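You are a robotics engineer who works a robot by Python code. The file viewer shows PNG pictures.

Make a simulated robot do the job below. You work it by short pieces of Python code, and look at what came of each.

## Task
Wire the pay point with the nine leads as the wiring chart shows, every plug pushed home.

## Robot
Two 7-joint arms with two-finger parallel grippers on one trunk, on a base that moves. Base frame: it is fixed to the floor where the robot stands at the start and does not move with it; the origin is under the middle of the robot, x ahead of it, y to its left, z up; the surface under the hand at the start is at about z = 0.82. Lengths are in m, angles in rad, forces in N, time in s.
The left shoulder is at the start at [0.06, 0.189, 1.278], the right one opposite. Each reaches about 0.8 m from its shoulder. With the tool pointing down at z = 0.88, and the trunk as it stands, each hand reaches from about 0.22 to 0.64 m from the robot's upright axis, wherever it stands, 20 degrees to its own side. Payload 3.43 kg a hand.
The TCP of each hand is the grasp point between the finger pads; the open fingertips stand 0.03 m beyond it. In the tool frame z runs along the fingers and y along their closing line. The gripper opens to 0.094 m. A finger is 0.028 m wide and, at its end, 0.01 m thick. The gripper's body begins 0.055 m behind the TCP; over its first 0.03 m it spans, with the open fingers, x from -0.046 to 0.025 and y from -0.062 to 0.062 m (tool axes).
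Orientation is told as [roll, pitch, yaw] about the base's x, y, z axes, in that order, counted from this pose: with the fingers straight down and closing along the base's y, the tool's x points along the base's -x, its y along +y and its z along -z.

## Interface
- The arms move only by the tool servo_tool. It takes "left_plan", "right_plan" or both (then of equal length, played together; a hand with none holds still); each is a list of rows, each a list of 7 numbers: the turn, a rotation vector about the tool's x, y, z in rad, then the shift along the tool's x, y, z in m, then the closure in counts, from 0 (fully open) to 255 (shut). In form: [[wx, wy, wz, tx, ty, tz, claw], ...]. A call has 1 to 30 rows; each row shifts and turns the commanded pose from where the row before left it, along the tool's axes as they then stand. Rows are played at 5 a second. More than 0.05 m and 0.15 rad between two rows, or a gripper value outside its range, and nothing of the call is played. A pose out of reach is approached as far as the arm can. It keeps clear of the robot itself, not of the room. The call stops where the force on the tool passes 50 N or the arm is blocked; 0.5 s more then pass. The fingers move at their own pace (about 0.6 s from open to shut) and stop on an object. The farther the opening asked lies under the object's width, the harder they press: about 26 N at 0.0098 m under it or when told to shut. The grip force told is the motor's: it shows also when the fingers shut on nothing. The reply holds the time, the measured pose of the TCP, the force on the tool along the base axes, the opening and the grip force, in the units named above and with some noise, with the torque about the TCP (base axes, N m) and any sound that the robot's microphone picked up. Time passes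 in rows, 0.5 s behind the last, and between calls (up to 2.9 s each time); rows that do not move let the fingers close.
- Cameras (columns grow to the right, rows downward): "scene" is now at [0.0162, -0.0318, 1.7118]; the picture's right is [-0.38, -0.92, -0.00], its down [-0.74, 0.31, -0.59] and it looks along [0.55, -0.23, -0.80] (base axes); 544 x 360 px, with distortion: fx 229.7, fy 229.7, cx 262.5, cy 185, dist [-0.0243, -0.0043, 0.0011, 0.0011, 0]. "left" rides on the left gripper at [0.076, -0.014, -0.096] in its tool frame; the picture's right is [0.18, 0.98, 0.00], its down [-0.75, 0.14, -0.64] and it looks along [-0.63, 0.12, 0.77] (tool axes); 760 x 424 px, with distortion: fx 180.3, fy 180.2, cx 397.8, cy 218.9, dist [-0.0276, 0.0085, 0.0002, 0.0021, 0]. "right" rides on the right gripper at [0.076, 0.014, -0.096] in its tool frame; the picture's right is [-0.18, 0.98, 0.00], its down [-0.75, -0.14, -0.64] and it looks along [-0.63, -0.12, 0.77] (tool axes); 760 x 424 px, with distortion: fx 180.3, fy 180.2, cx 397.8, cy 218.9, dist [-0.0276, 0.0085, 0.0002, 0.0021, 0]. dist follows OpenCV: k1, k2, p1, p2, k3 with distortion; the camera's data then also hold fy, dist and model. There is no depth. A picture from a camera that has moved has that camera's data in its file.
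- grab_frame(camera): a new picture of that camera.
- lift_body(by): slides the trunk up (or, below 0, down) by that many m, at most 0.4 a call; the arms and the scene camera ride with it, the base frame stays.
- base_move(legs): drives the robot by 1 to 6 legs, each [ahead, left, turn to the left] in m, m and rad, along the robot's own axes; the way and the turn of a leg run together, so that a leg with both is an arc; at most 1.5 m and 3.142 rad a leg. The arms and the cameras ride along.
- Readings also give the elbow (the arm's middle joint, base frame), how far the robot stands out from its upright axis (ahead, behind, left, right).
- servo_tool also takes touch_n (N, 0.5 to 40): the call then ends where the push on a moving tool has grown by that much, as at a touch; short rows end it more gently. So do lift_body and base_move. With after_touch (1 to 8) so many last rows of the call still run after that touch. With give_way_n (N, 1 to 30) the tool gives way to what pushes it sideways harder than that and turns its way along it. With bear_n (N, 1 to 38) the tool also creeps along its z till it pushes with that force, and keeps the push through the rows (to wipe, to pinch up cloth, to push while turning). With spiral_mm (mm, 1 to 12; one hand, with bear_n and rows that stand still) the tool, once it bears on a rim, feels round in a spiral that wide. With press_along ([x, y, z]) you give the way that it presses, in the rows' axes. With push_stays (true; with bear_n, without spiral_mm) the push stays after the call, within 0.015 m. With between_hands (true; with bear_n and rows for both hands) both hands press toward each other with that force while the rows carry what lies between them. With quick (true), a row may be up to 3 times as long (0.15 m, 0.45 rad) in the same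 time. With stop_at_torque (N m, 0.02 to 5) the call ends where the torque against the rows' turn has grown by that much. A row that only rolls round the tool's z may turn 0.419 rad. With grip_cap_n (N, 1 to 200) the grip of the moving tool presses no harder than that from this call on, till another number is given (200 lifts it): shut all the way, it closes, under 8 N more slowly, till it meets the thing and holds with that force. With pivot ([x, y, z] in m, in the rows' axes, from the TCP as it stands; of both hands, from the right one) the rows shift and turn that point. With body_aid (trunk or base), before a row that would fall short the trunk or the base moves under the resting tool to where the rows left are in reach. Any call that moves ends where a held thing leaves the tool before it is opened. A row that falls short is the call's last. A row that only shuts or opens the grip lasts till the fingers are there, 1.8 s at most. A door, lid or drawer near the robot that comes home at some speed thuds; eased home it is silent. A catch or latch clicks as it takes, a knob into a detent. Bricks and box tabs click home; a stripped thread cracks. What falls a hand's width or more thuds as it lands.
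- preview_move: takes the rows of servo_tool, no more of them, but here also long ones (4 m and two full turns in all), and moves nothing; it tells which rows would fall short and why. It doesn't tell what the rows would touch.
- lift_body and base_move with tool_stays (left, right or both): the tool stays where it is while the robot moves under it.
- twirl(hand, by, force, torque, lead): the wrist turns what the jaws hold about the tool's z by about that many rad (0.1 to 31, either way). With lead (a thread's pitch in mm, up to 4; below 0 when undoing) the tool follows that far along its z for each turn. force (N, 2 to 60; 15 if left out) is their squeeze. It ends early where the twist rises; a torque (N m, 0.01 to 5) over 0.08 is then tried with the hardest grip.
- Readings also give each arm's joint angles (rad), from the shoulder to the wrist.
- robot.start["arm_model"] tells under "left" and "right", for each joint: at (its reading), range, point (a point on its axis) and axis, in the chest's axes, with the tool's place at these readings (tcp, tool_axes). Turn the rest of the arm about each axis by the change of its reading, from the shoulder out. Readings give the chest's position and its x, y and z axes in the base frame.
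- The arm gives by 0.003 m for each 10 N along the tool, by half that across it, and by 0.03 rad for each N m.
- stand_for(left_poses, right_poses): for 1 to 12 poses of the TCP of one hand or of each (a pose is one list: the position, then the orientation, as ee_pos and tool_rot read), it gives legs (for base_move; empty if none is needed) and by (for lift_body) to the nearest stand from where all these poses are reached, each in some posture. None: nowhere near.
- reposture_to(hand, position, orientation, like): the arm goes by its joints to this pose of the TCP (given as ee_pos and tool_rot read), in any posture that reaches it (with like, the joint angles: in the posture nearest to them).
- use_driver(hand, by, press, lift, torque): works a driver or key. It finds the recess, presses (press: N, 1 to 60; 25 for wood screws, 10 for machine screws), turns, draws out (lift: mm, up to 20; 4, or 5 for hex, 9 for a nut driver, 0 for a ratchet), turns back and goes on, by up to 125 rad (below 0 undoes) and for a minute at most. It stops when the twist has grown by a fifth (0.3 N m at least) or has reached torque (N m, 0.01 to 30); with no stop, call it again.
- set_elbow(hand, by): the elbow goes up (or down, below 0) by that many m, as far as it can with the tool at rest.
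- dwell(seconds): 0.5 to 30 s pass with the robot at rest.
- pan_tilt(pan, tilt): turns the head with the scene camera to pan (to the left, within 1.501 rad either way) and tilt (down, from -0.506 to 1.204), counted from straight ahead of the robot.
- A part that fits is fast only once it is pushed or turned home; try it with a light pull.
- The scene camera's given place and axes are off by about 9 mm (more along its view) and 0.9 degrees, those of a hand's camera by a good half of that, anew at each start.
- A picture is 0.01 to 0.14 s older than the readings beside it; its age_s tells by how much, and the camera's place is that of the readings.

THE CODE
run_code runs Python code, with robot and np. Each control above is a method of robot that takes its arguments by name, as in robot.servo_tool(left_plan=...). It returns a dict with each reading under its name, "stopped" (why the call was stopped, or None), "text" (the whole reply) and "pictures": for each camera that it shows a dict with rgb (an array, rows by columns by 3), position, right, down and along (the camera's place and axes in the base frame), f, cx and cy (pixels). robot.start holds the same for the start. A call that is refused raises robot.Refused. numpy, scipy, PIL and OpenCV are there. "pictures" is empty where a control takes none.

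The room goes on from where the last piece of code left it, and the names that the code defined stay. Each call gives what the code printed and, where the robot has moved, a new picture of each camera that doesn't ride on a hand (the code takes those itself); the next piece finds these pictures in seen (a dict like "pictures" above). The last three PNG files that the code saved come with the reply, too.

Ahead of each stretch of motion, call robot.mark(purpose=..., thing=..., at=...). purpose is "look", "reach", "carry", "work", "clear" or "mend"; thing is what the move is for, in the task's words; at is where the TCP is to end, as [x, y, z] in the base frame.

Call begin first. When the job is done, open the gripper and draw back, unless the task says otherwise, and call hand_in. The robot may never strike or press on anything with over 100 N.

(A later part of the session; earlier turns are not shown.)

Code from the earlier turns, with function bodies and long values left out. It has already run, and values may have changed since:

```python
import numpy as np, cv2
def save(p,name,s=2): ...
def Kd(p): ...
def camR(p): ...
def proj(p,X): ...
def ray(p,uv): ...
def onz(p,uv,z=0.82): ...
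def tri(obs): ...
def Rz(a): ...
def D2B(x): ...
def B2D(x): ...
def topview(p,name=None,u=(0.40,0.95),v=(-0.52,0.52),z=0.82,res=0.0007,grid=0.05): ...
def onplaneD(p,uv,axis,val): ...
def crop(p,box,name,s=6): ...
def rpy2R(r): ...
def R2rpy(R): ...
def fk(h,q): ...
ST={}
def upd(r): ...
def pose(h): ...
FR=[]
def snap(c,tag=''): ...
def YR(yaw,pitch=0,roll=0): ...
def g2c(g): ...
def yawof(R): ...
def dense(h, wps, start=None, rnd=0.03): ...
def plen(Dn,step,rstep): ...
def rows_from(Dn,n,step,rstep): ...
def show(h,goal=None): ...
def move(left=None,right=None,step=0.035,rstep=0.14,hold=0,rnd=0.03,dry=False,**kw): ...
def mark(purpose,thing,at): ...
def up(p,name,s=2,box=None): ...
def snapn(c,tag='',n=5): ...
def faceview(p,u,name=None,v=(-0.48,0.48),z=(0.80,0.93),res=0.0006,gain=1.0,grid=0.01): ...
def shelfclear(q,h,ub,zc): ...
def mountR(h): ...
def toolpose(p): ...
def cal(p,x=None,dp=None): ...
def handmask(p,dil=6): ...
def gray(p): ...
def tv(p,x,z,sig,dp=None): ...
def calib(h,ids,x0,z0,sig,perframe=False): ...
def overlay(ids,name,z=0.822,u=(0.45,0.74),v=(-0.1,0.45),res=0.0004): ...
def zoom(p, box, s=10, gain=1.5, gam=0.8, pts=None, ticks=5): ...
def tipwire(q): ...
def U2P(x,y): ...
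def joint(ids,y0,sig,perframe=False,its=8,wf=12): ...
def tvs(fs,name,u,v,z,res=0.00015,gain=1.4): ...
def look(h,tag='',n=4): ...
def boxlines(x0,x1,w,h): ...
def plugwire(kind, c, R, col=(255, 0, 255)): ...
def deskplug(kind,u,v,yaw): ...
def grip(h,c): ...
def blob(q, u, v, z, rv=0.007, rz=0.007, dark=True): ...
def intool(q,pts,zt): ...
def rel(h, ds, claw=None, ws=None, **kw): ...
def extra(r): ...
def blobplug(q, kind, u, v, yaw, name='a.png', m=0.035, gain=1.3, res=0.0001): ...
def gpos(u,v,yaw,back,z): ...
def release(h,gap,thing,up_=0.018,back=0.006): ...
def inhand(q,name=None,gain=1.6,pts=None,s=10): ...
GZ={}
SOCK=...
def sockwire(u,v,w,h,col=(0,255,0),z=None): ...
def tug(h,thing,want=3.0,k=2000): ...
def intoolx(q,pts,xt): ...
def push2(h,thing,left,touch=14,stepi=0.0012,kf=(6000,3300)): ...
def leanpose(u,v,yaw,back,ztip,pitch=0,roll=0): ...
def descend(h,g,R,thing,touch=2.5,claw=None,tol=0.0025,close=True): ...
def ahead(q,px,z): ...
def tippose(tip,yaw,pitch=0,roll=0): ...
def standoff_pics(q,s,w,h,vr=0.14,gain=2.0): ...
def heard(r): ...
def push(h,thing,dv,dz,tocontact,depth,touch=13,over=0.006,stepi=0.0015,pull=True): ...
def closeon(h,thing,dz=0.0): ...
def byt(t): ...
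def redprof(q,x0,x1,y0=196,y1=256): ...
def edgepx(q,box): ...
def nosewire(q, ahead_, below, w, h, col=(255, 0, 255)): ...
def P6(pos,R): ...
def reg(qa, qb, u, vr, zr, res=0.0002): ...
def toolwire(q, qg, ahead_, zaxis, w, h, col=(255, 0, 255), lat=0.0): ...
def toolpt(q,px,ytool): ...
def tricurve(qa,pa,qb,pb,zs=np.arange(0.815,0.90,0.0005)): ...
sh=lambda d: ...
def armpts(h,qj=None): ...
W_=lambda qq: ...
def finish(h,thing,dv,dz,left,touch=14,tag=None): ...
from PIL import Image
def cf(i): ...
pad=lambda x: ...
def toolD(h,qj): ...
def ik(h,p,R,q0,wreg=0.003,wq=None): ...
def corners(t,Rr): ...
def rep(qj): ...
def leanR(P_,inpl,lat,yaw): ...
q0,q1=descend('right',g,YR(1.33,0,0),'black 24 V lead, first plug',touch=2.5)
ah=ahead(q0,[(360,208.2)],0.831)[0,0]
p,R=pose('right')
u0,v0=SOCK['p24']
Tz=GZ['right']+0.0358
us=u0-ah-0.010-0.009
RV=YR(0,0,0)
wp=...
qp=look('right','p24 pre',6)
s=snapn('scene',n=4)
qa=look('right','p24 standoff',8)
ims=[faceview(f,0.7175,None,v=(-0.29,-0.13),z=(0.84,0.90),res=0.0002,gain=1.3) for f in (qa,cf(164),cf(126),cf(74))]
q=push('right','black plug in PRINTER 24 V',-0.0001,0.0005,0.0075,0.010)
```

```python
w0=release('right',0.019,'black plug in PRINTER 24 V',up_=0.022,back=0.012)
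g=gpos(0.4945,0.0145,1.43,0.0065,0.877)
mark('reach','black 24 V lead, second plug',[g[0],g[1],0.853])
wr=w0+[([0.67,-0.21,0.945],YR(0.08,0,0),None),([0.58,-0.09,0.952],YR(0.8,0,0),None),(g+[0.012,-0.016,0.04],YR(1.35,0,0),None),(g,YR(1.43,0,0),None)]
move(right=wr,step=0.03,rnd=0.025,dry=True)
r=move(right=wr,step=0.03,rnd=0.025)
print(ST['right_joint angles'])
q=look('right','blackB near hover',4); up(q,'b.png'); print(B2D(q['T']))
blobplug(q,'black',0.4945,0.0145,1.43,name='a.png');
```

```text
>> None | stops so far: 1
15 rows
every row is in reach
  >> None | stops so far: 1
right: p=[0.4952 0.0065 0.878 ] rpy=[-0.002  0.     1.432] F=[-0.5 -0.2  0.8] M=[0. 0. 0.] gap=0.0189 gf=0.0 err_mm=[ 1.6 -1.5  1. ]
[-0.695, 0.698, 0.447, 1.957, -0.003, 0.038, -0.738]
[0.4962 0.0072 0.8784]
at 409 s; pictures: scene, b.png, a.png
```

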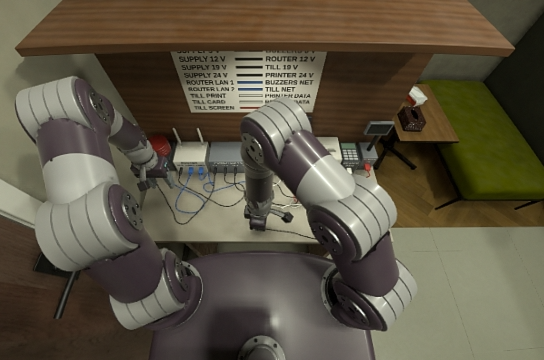

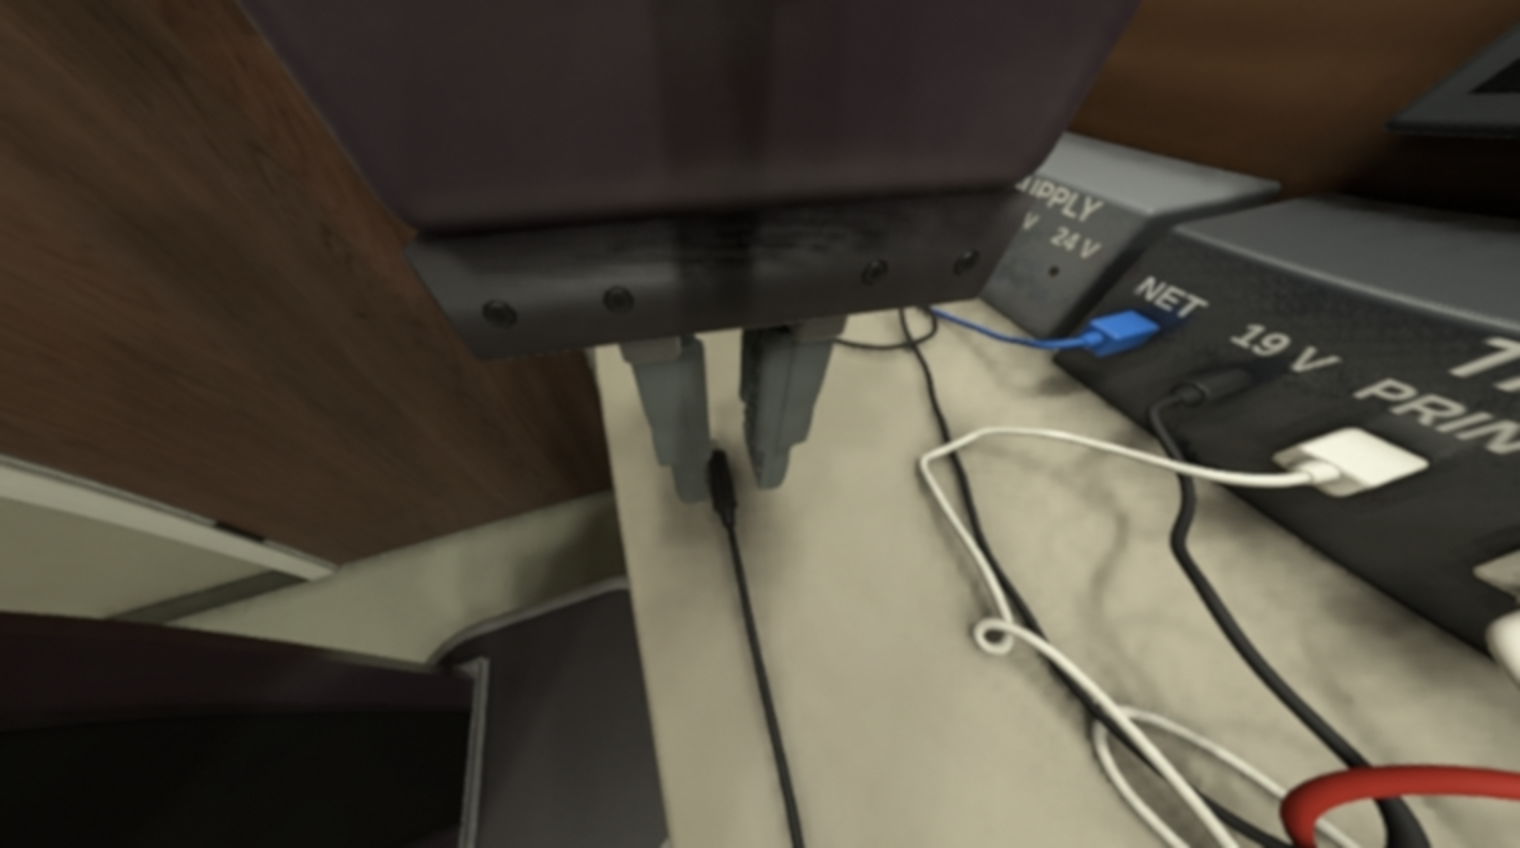

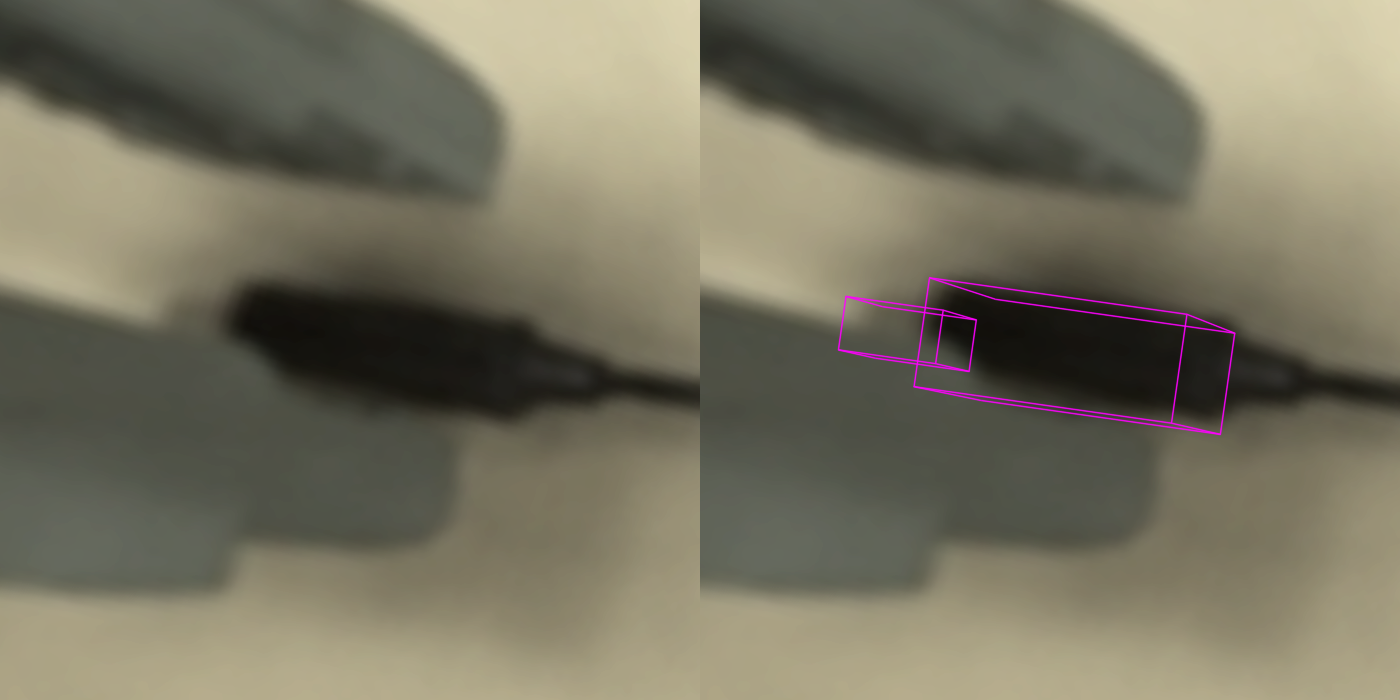

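```python
g=gpos(0.4950,0.0140,1.425,0.007,0.8535)
q0,q1=descend('right',g,YR(1.425,0,0),'black 24 V lead, second plug',touch=2.5)
qg=q1
Image.fromarray(np.hstack([inhand(q0,gain=2),inhand(q1,gain=2)])).save('a.png')
```

```text
>> None | stops so far: 1
right: p=[0.4923 0.0086 0.8542] rpy=[-0.002  0.     1.432] F=[-0.1  0.5  0. ] M=[-0.01 -0.    0.02] gap=0.0189 gf=0.1 err_mm=[-1.7  1.5  0.7]
right: p=[0.4911 0.0078 0.8546] rpy=[ 0.0002 -0.0001  1.4294] F=[-0.1  0.5  0. ] M=[-0.01 -0.    0.02] gap=0.0189 gf=0.1
  >> None | stops so far: 1
right: p=[0.4927 0.0083 0.8541] rpy=[-0.001  0.004  1.422] F=[-0.8  0.5  1. ] M=[-0.    0.03 -0.03] gap=0.0108 gf=26.3
right: p=[0.4926 0.0065 0.8553] rpy=[-0.0005  0.0013  1.4222] F=[-0.8  0.5  1. ] M=[-0.    0.03 -0.03] gap=0.0108 gf=26.3
grasp z 0.8545533711459734 goal 0.8535
at 411 s; pictures: scene, a.png
```

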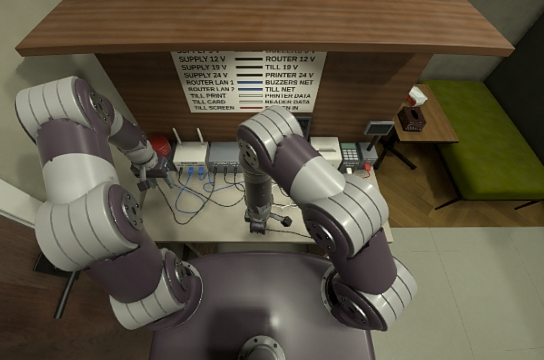

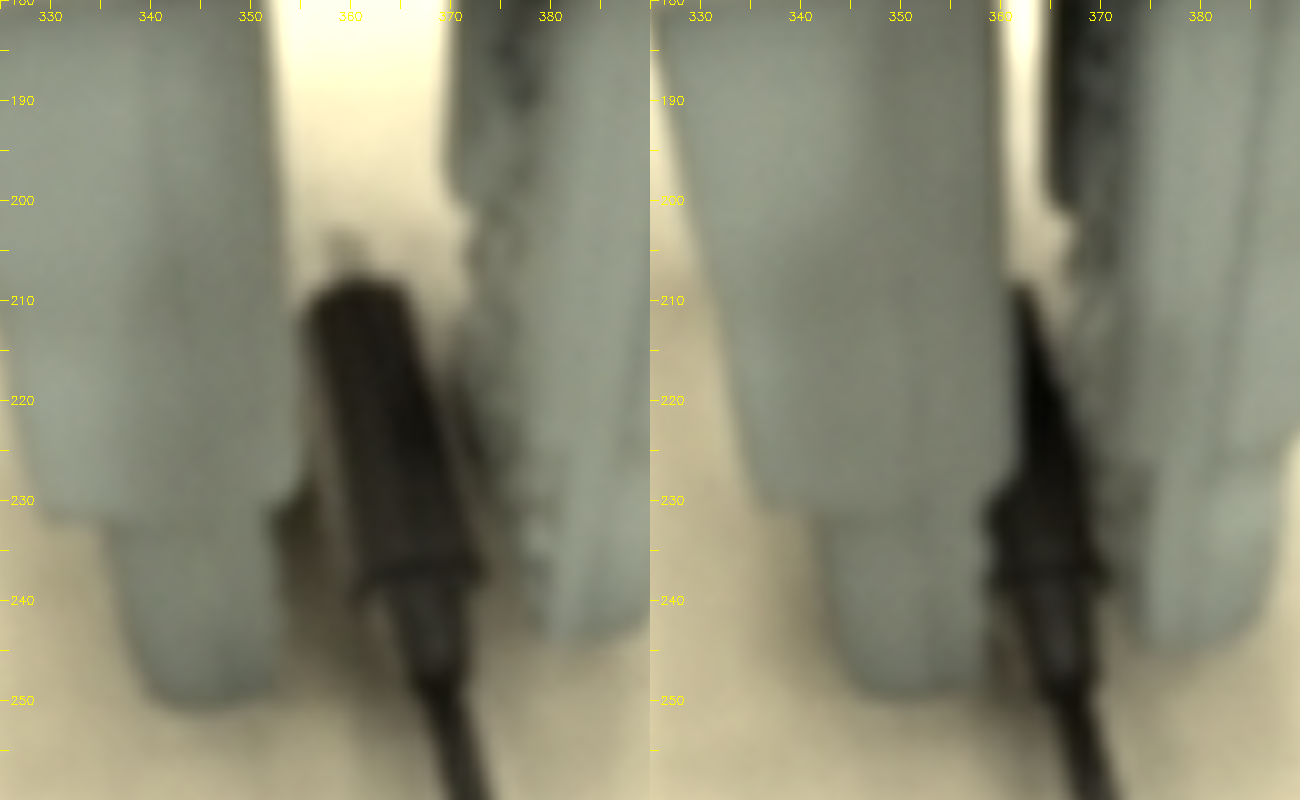

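```python
ah=ahead(q0,[(361,207.9)],0.831)[0,0]; print(ah)
GZ['right']=0.8541
p,R=pose('right'); u0,v0=SOCK['s24']; Tz=GZ['right']+0.0358; us=u0-ah-0.010-0.008
mark('carry','black 24 V lead, second plug to SUPPLY 24 V',[us,v0,Tz])
wp=[(p+[0.003,0.0,0.04],R,None),([0.55,0.03,0.93],YR(1.0,0,0),None),([0.625,0.055,0.935],YR(0.35,0,0),None),([us-0.016,v0,Tz+0.016],RV,None)]
move(right=wp+[([us,v0,Tz],RV,None),([us+0.026,v0,Tz],RV,None)],step=0.028,rnd=0.03,dry=True)
r=move(right=wp,step=0.028,rnd=0.03)
print(ST['right_joint angles'])
qp=look('right','s24 pre',6); up(qp,'b.png'); print(B2D(qp['T']))
ql=look('left','s24 from left',6); up(ql,'a.png')
```

```text
0.019956250186170102
15 rows
every row is in reach
  >> None | stops so far: 1
right: p=[0.6764 0.0638 0.9047] rpy=[ 0.003 -0.005  0.006] F=[ 0.1 -0.3  0. ] M=[0.03 0.01 0.02] gap=0.0108 gf=26.5 err_mm=[-0.1  0.6 -1.2]
[-0.548, 1.026, 0.154, 1.321, -0.003, 0.632, 0.541]
[0.6737 0.064  0.9058]
at 414 s; pictures: scene, b.png, a.png
```

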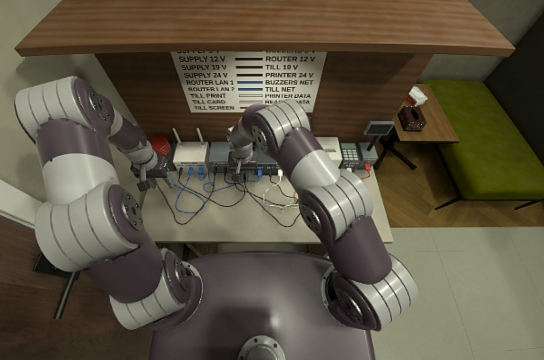

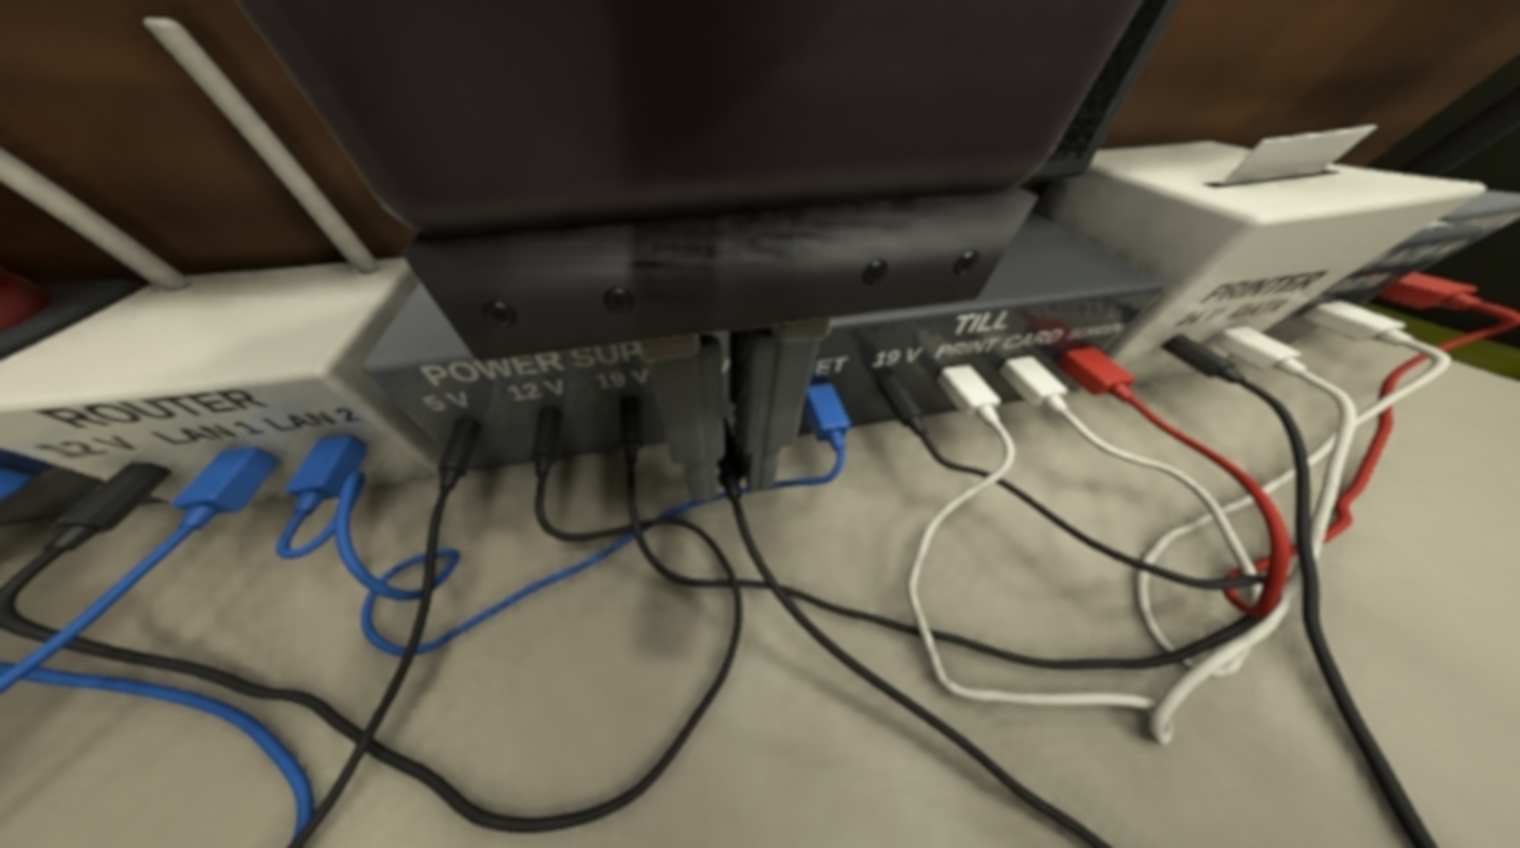

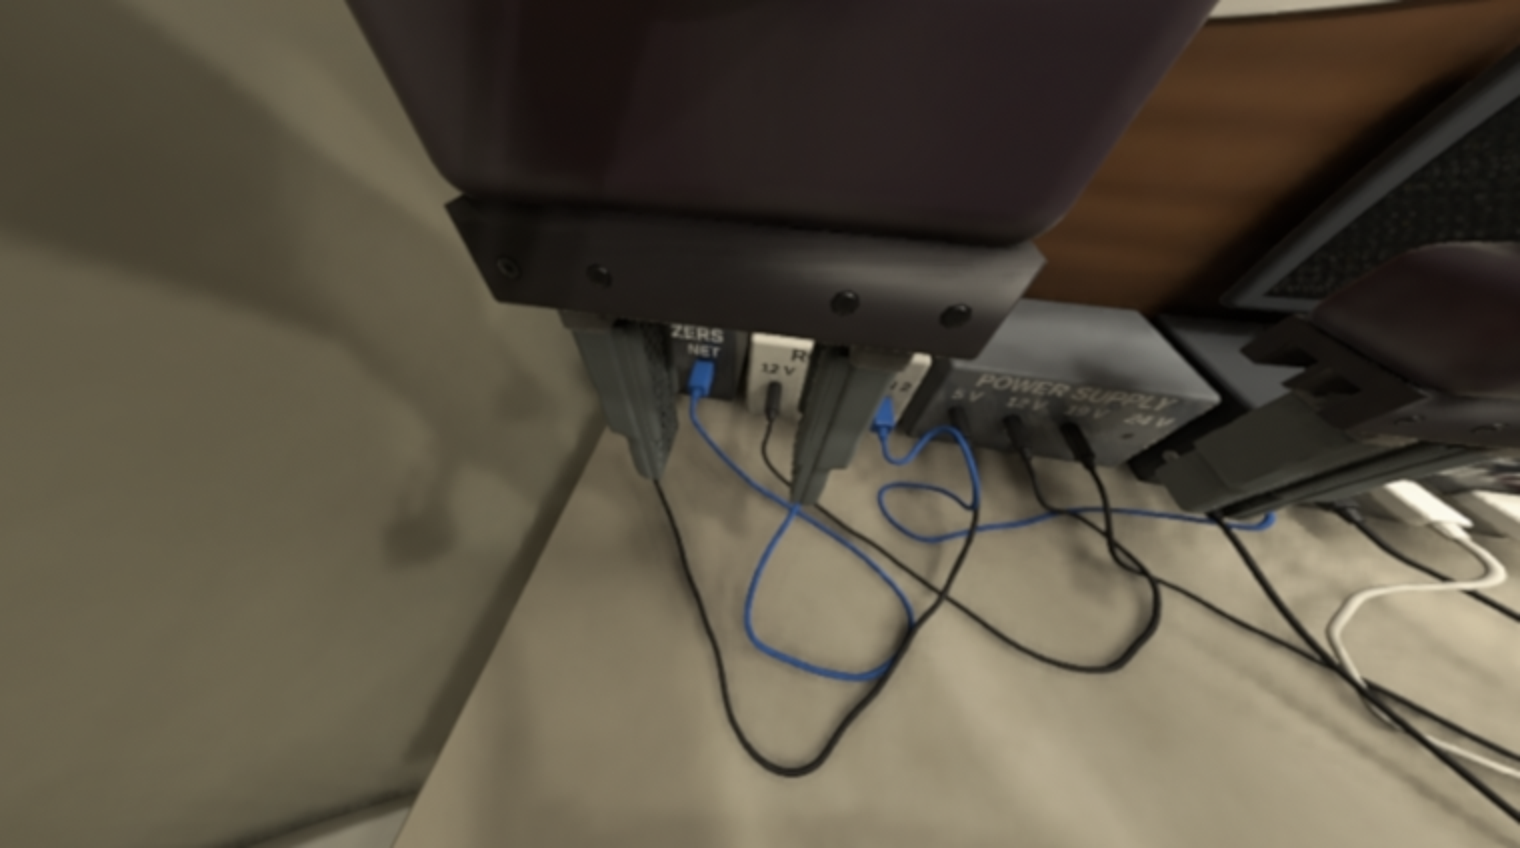

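```python
r=move(right=[([us-0.007,v0,Tz+0.004],RV,None),([us-0.0015,v0,Tz],RV,None)],step=0.010,rnd=0.004,touch_n=5)
qa=look('right','s24 standoff',8); show('right')
standoff_pics(qa,'s24',0.006,0.006,vr=0.12,gain=2.2)
ims=[faceview(f,0.7305,None,v=(0.03,0.19),z=(0.84,0.90),res=0.0002,gain=g_) for f,g_ in ((qa,2.2),(qp,2.2),(cf(83),1.6),(cf(81),1.6))]
Image.fromarray(np.vstack([np.hstack(ims[:2]),np.hstack(ims[2:])])).save('a.png')
for i in (81,83):
    print(i,reg(qa,cf(i),0.7305,(0.095,0.116),(0.871,0.886)),reg(qa,cf(i),0.7305,(0.13,0.156),(0.871,0.886)))
```

```text
>> None | stops so far: 1
right: p=[0.6927 0.0636 0.8888] rpy=[-0.    -0.003  0.   ] F=[-0.4  0.1  0. ] M=[-0.03  0.01 -0.02] gap=0.0108 gf=25.8 err_mm=[ 1.7  0.4 -1.1]
right: p=[0.6926 0.0638 0.8883] rpy=[-0.0015 -0.0025 -0.0014] F=[-0.4  0.1  0. ] M=[-0.03  0.01 -0.02] gap=0.0108 gf=25.8
81 (np.float64(-5.0), np.float64(-1.4), -0.06) (np.float64(5.0), np.float64(-1.4), 0.31)
83 (np.float64(5.0), np.float64(-5.0), 0.5) (np.float64(-1.2), np.float64(1.4), 0.5)
at 415 s; pictures: scene, b.png, c.png, a.png
```

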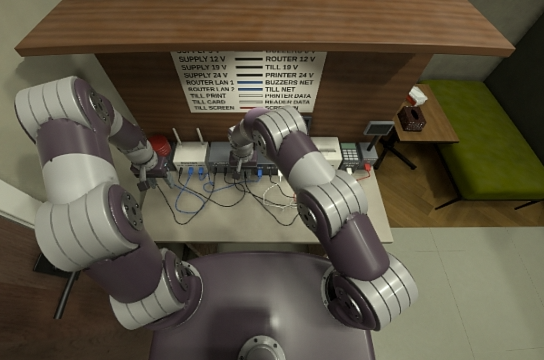

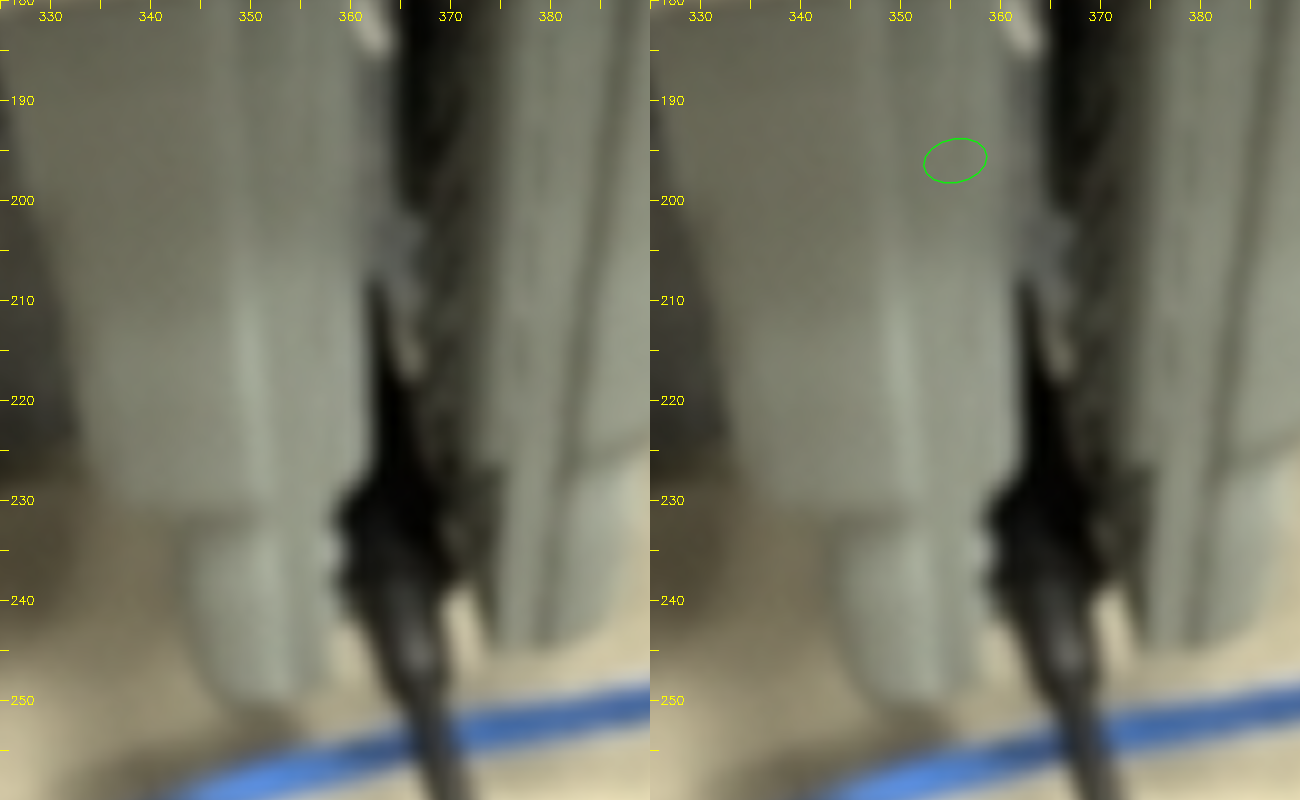

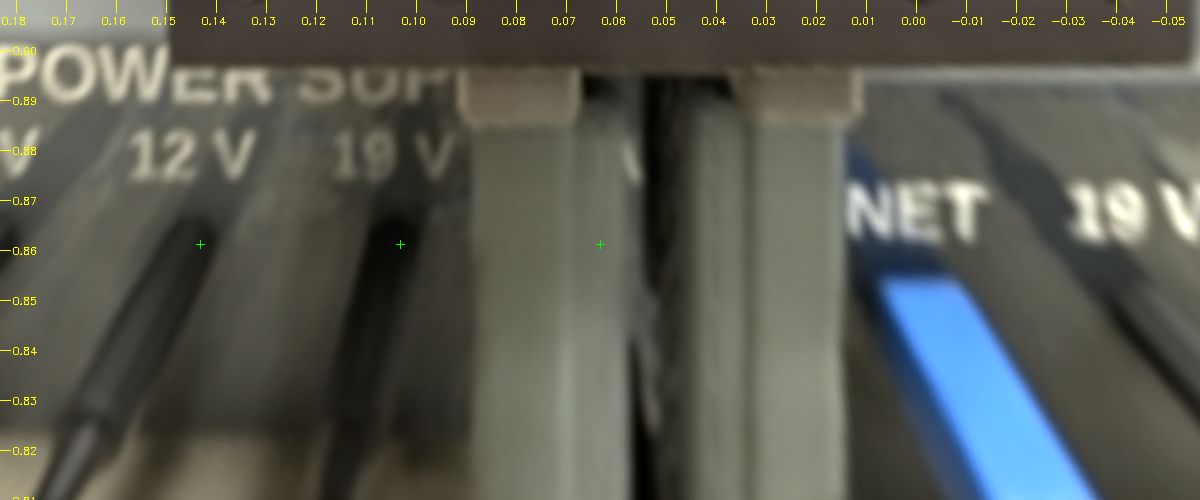

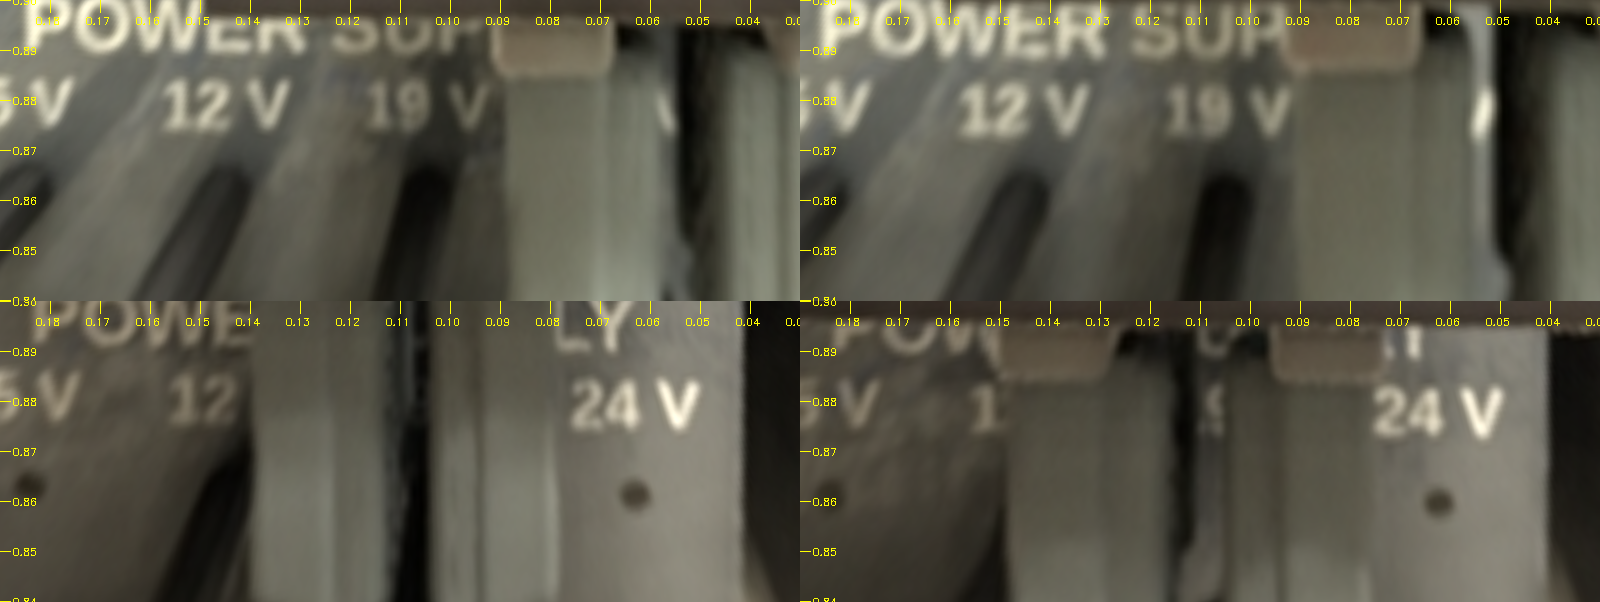

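```python
q=push('right','black plug in SUPPLY 24 V',0.0010,0.0019,0.0079,0.010)
Image.fromarray(np.hstack([inhand(qa,gain=2),inhand(q,gain=2)])).save('a.png')
up(q,'b.png')
```

```text
>> stopped in row 15 (right hand): the force on the tool changed by as much as was asked; the commanded pose now lies on the row's line, as far along as the tool got | heard: snap | stops so far: 1 | stopped in row 15 (right hand): the force on the tool changed by as much as was asked; the commanded pose now lies on the row's line, as far along as the tool got
right: p=[0.711  0.0648 0.8916] rpy=[-0.005  0.015 -0.002] F=[-4.   0.3  0.5] M=[-0.01  0.08 -0.02] gap=0.0108 gf=25.7
went [18.4  0.9  3.3] of 17.9
right: p=[0.7095 0.0633 0.8914] rpy=[-0.0057  0.0128 -0.0038] F=[-4.   0.3  0.5] M=[-0.01  0.08 -0.02] gap=0.0108 gf=25.7
  >> None | stops so far: 1
right: p=[0.7106 0.0645 0.8914] rpy=[ 0.003  0.001 -0.001] F=[ 4.4 -0.  -1.5] M=[-0.02 -0.06 -0.02] gap=0.0108 gf=26.6
right: p=[0.7093 0.0635 0.8915] rpy=[ 0.0027 -0.0009 -0.003 ] F=[ 4.4 -0.  -1.5] M=[-0.02 -0.06 -0.02] gap=0.0108 gf=26.6
at 420 s; pictures: scene, a.png, b.png
```

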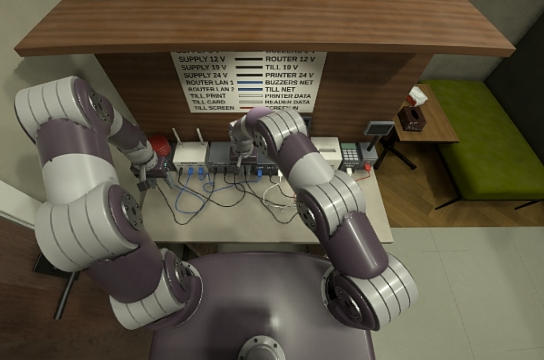

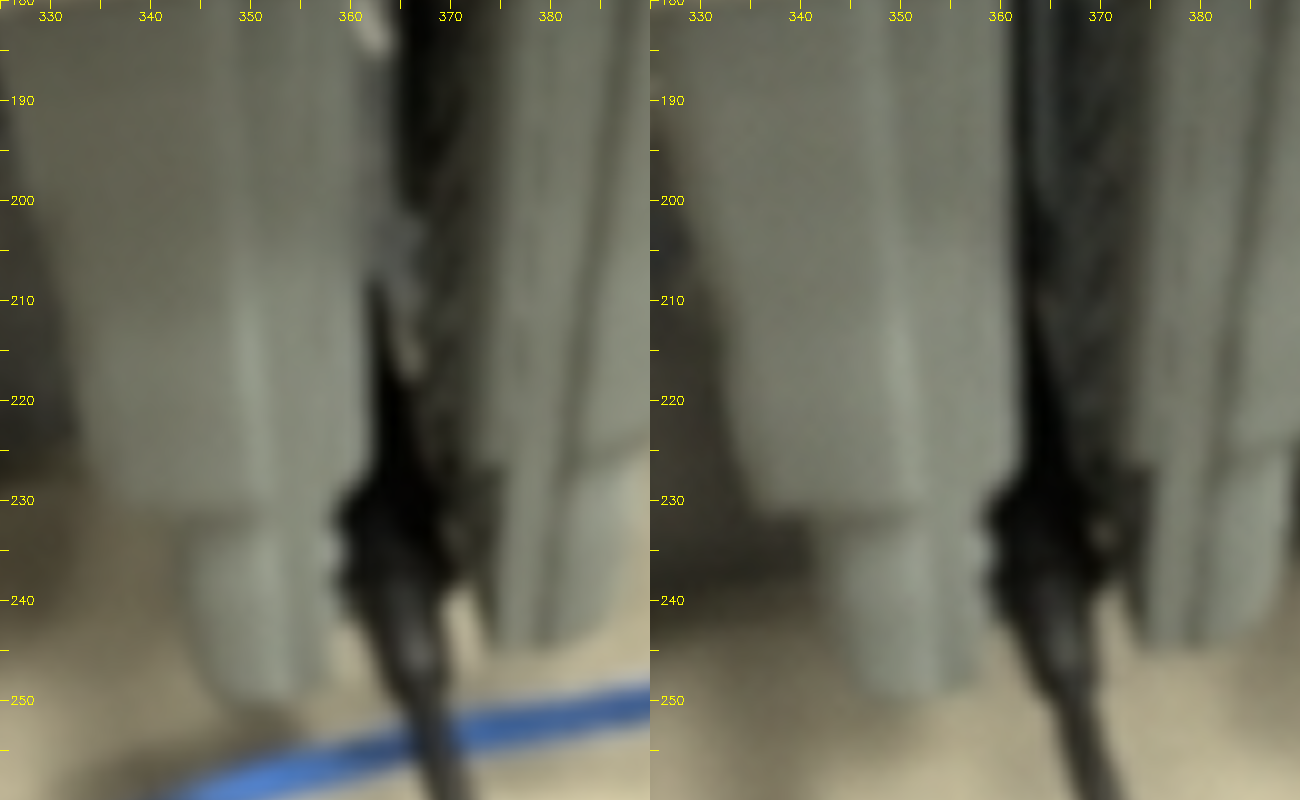

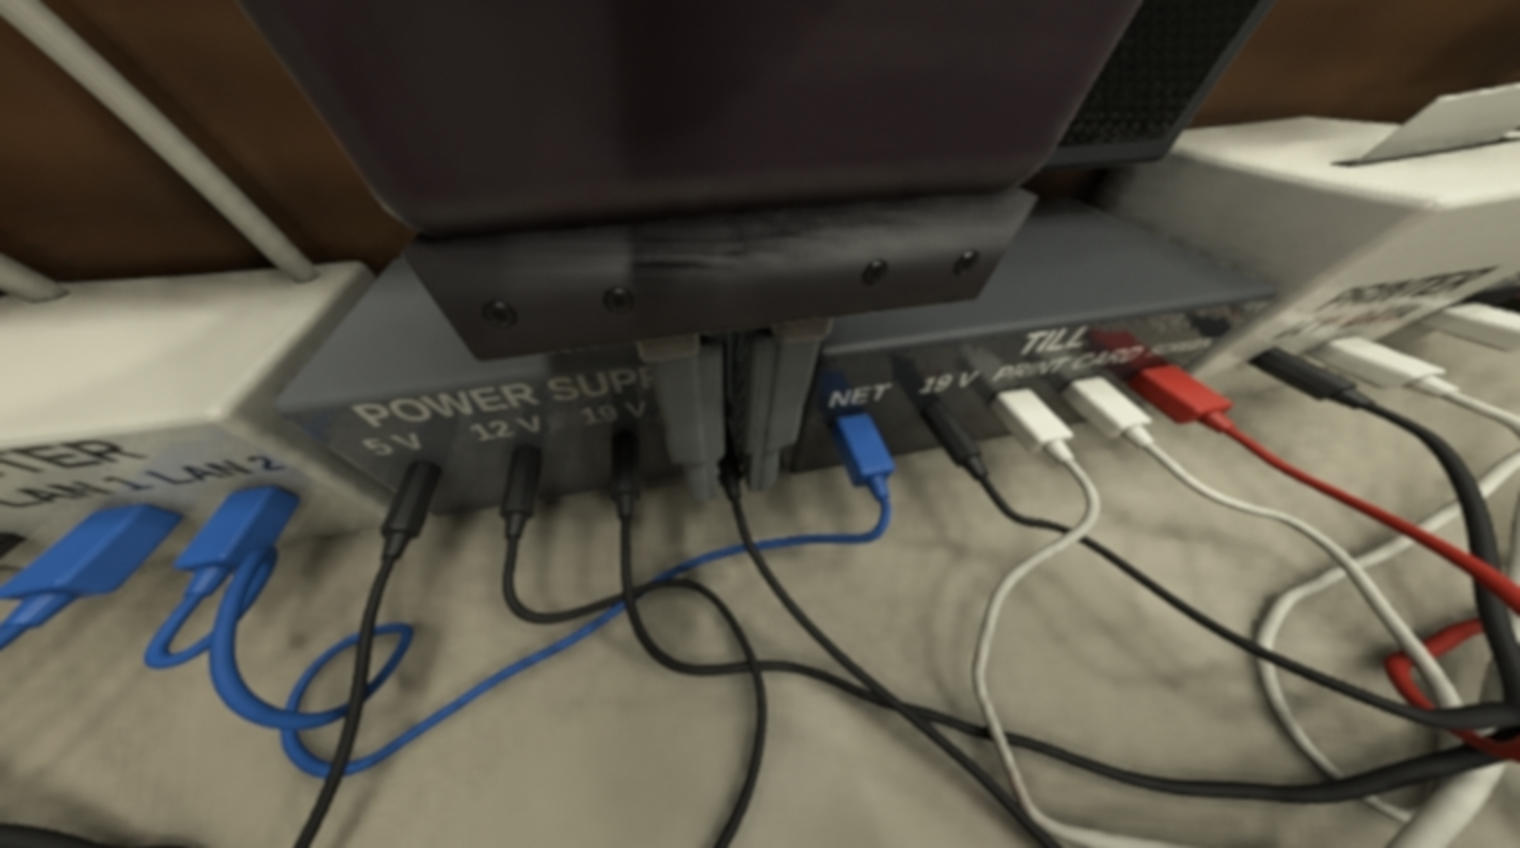

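```python
w0=release('right',0.019,'black plug in SUPPLY 24 V',up_=0.024,back=0.012)
mark('clear','the wired pay point',[0.56,-0.28,1.0])
wr=w0+[([0.68,0.045,0.955],RV,g2c(0.019)),([0.60,-0.12,0.99],RV,0),([0.56,-0.28,1.0],RV,0)]
wl=[([0.56,0.32,1.0],RV,0)]
move(left=wl,right=wr,step=0.032,rnd=0.03,dry=True)
r=move(left=wl,right=wr,step=0.032,rnd=0.03)
ql=look('left','final L',8); up(ql,'a.png')
qr=look('right','final R',8); up(qr,'b.png')
s=snapn('scene',n=8); topview(s,'c.png');
```

```text
>> None | stops so far: 1
16 rows
every row is in reach
  >> None | stops so far: 1
left: p=[0.5605 0.3198 1.0013] rpy=[ 0.003 -0.003 -0.001] F=[ 0.9 -0.3 -0.8] M=[-0.01 -0.02  0.04] gap=0.0938 gf=0.1 err_mm=[ 0.5 -0.2  1.3]
right: p=[ 0.5592 -0.2812  0.9985] rpy=[ 0.005  0.003 -0.   ] F=[-0.1 -0.1 -0.3] M=[ 0.01 -0.03 -0.02] gap=0.0935 gf=0.0 err_mm=[-0.8 -1.2 -1.5]
at 425 s; pictures: scene, a.png, b.png, c.png
```

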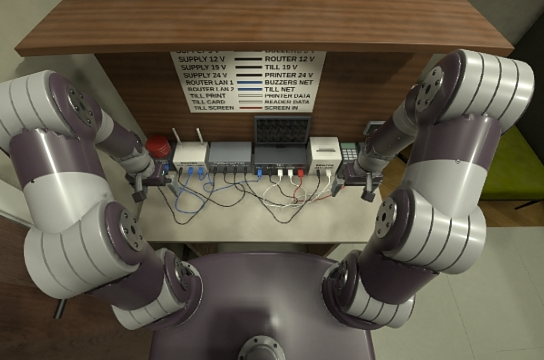

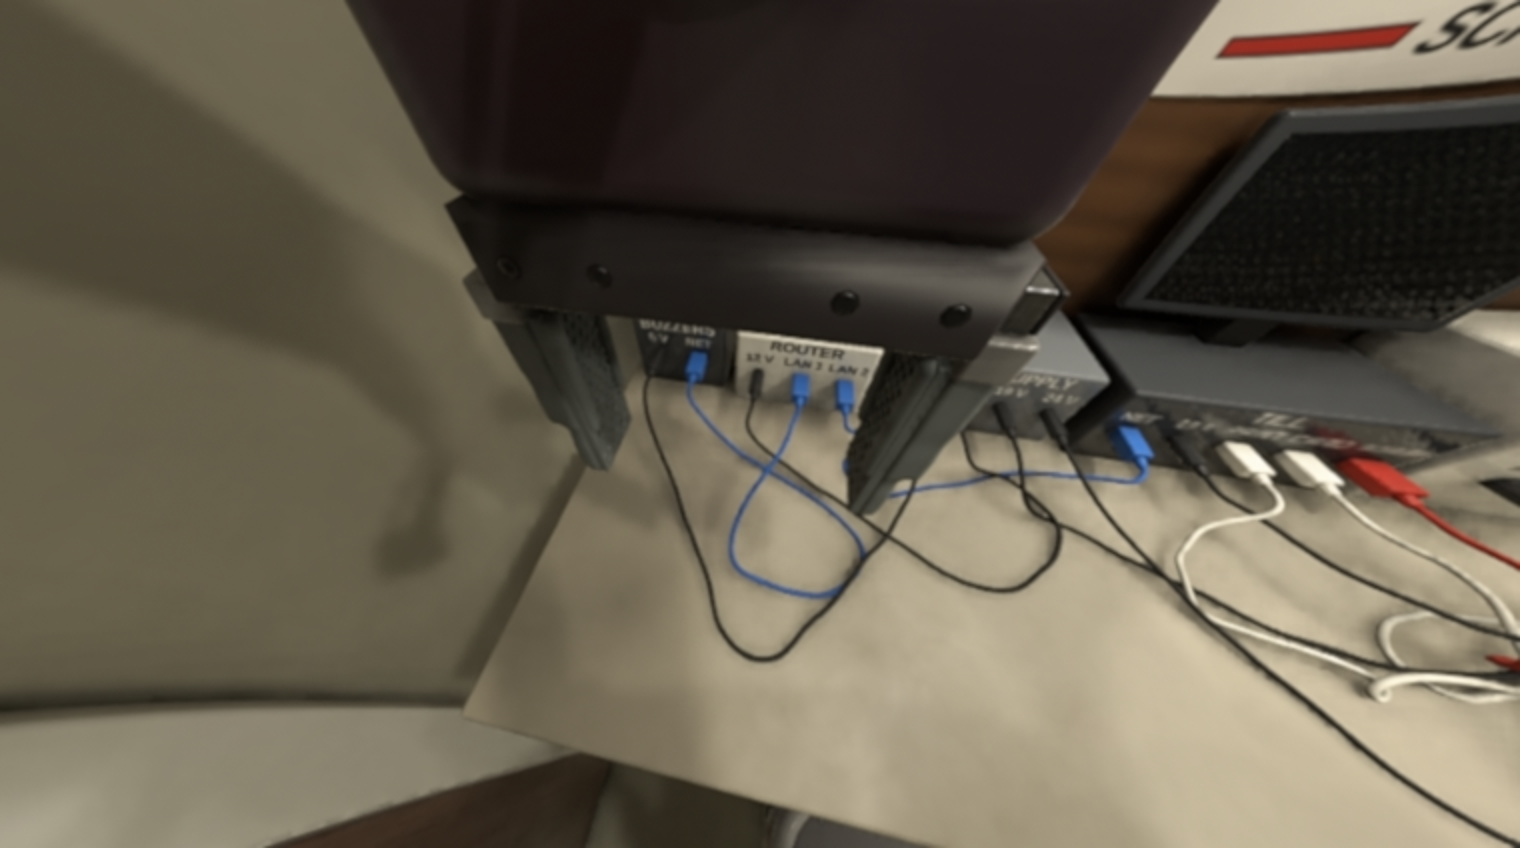

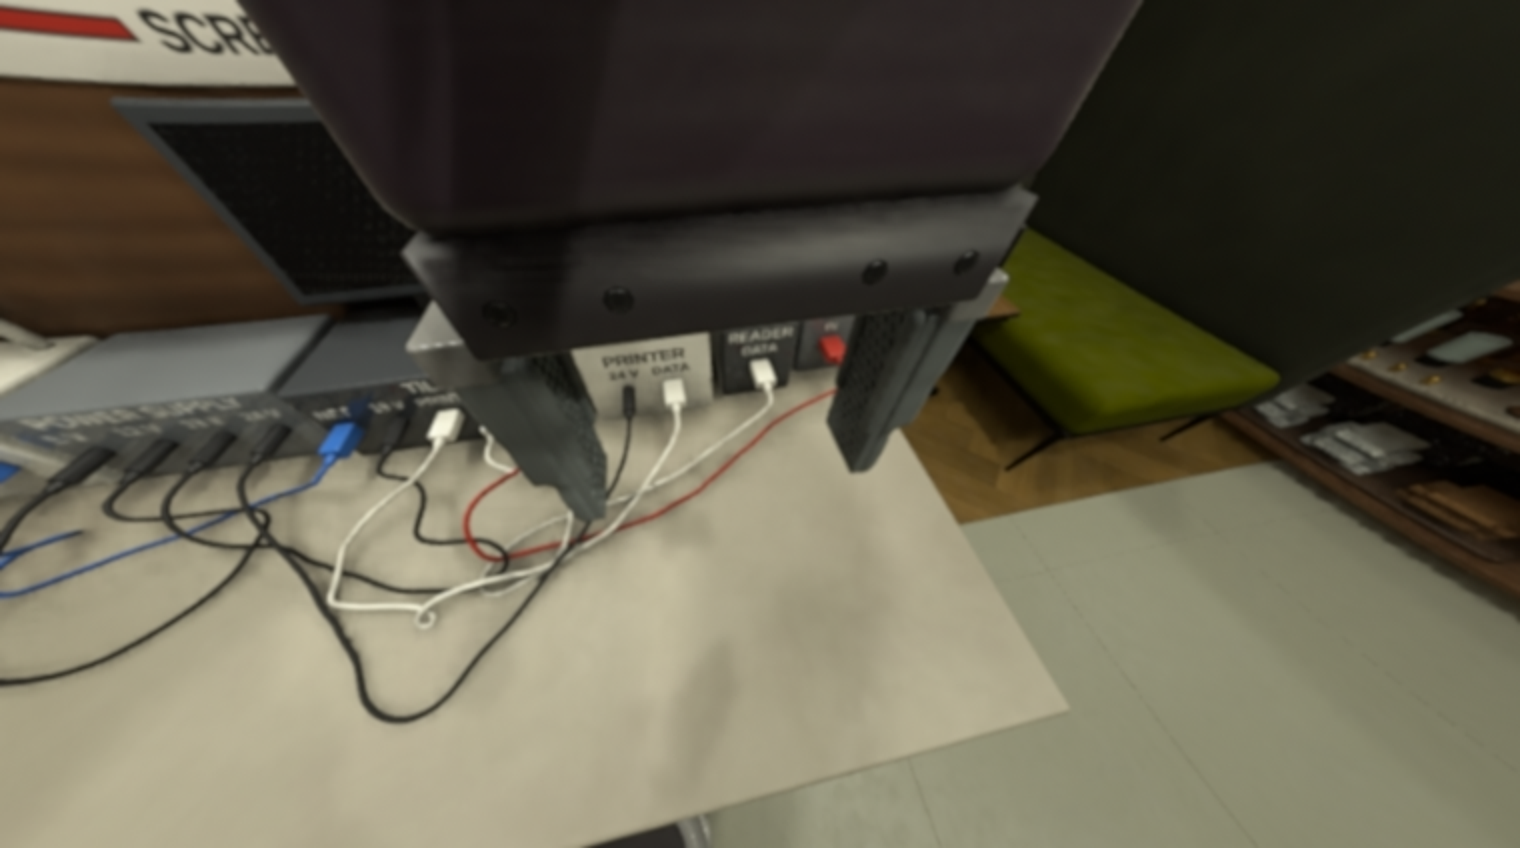

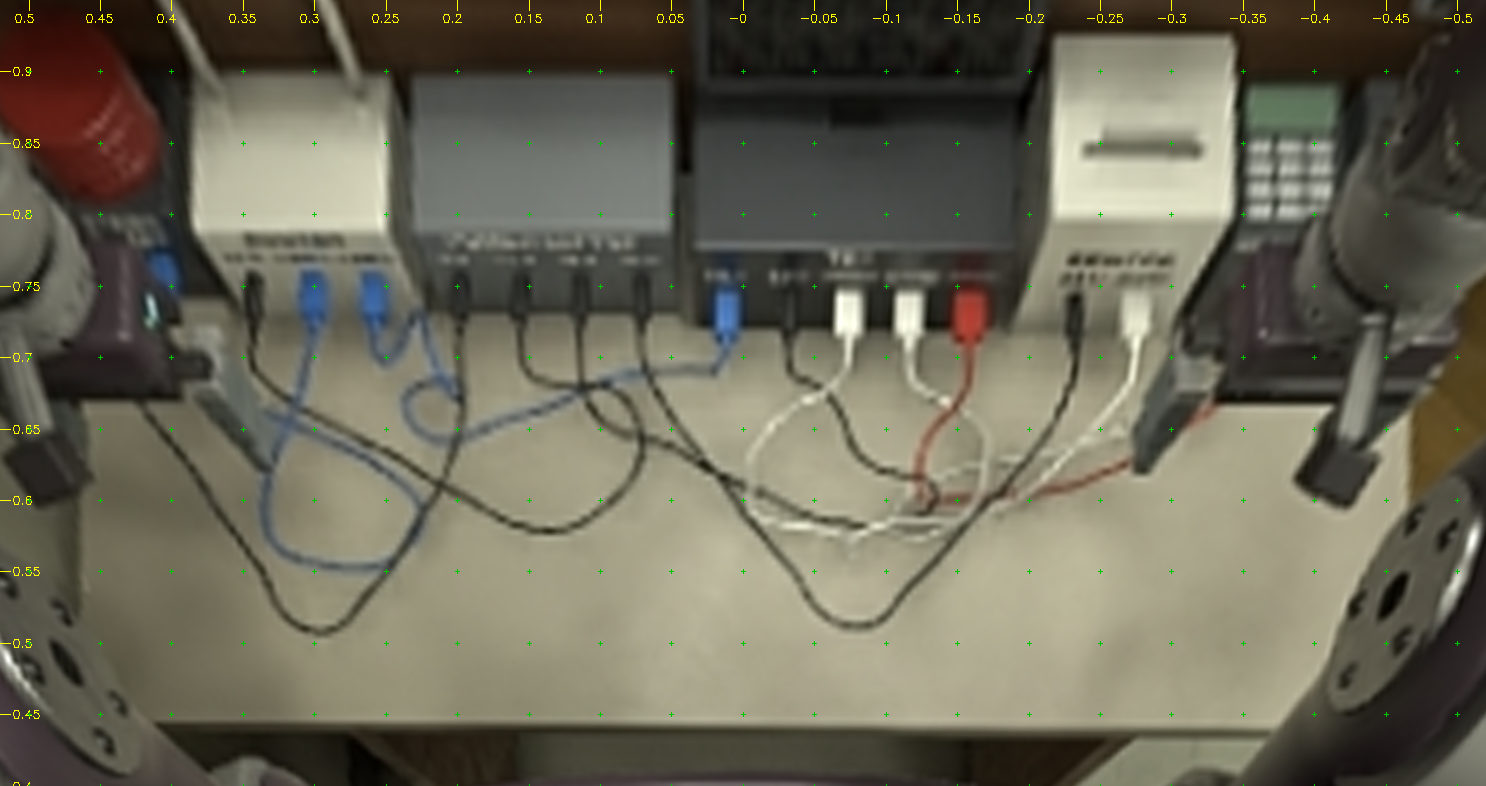

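```python
a=zoom(ql,(310,155,445,215),s=11,gain=1.8,ticks=0); b=zoom(ql,(485,180,720,260),s=6,gain=1.8,ticks=0)
c=zoom(qr,(15,190,250,255),s=6,gain=1.8,ticks=0); d=zoom(qr,(285,155,430,215),s=10,gain=1.2,ticks=0)
Wd=max(i.shape[1] for i in (a,b,c,d)); pw=lambda i:np.hstack([i,np.zeros((i.shape[0],Wd-i.shape[1],3),np.uint8)])
Image.fromarray(np.vstack([pw(a),pw(b)])).save('a.png'); Image.fromarray(np.vstack([pw(c),pw(d)])).save('b.png')
sc=[(i,f['tag']) for i,f in enumerate(FR) if f.get('cam')=='scene']; print(sc[:8])
ims=[Image.fromarray(np.clip(FR[i]['rgb'],0,255).astype(np.uint8)).resize((816,540),Image.LANCZOS) for i,_ in sc[:3]]+[Image.fromarray(np.clip(s['rgb'],0,255).astype(np.uint8)).resize((816,540),Image.LANCZOS)]
ims=[np.array(i) for i in ims]
Image.fromarray(np.vstack([np.hstack(ims[:2]),np.hstack(ims[2:])])).save('c.png')
```

```text
[(0, 'start'), (3, 'stand'), (6, 'low1'), (11, 'low1'), (20, ''), (38, ''), (44, ''), (66, '')]
at 425 s; pictures: a.png, b.png, c.png
```

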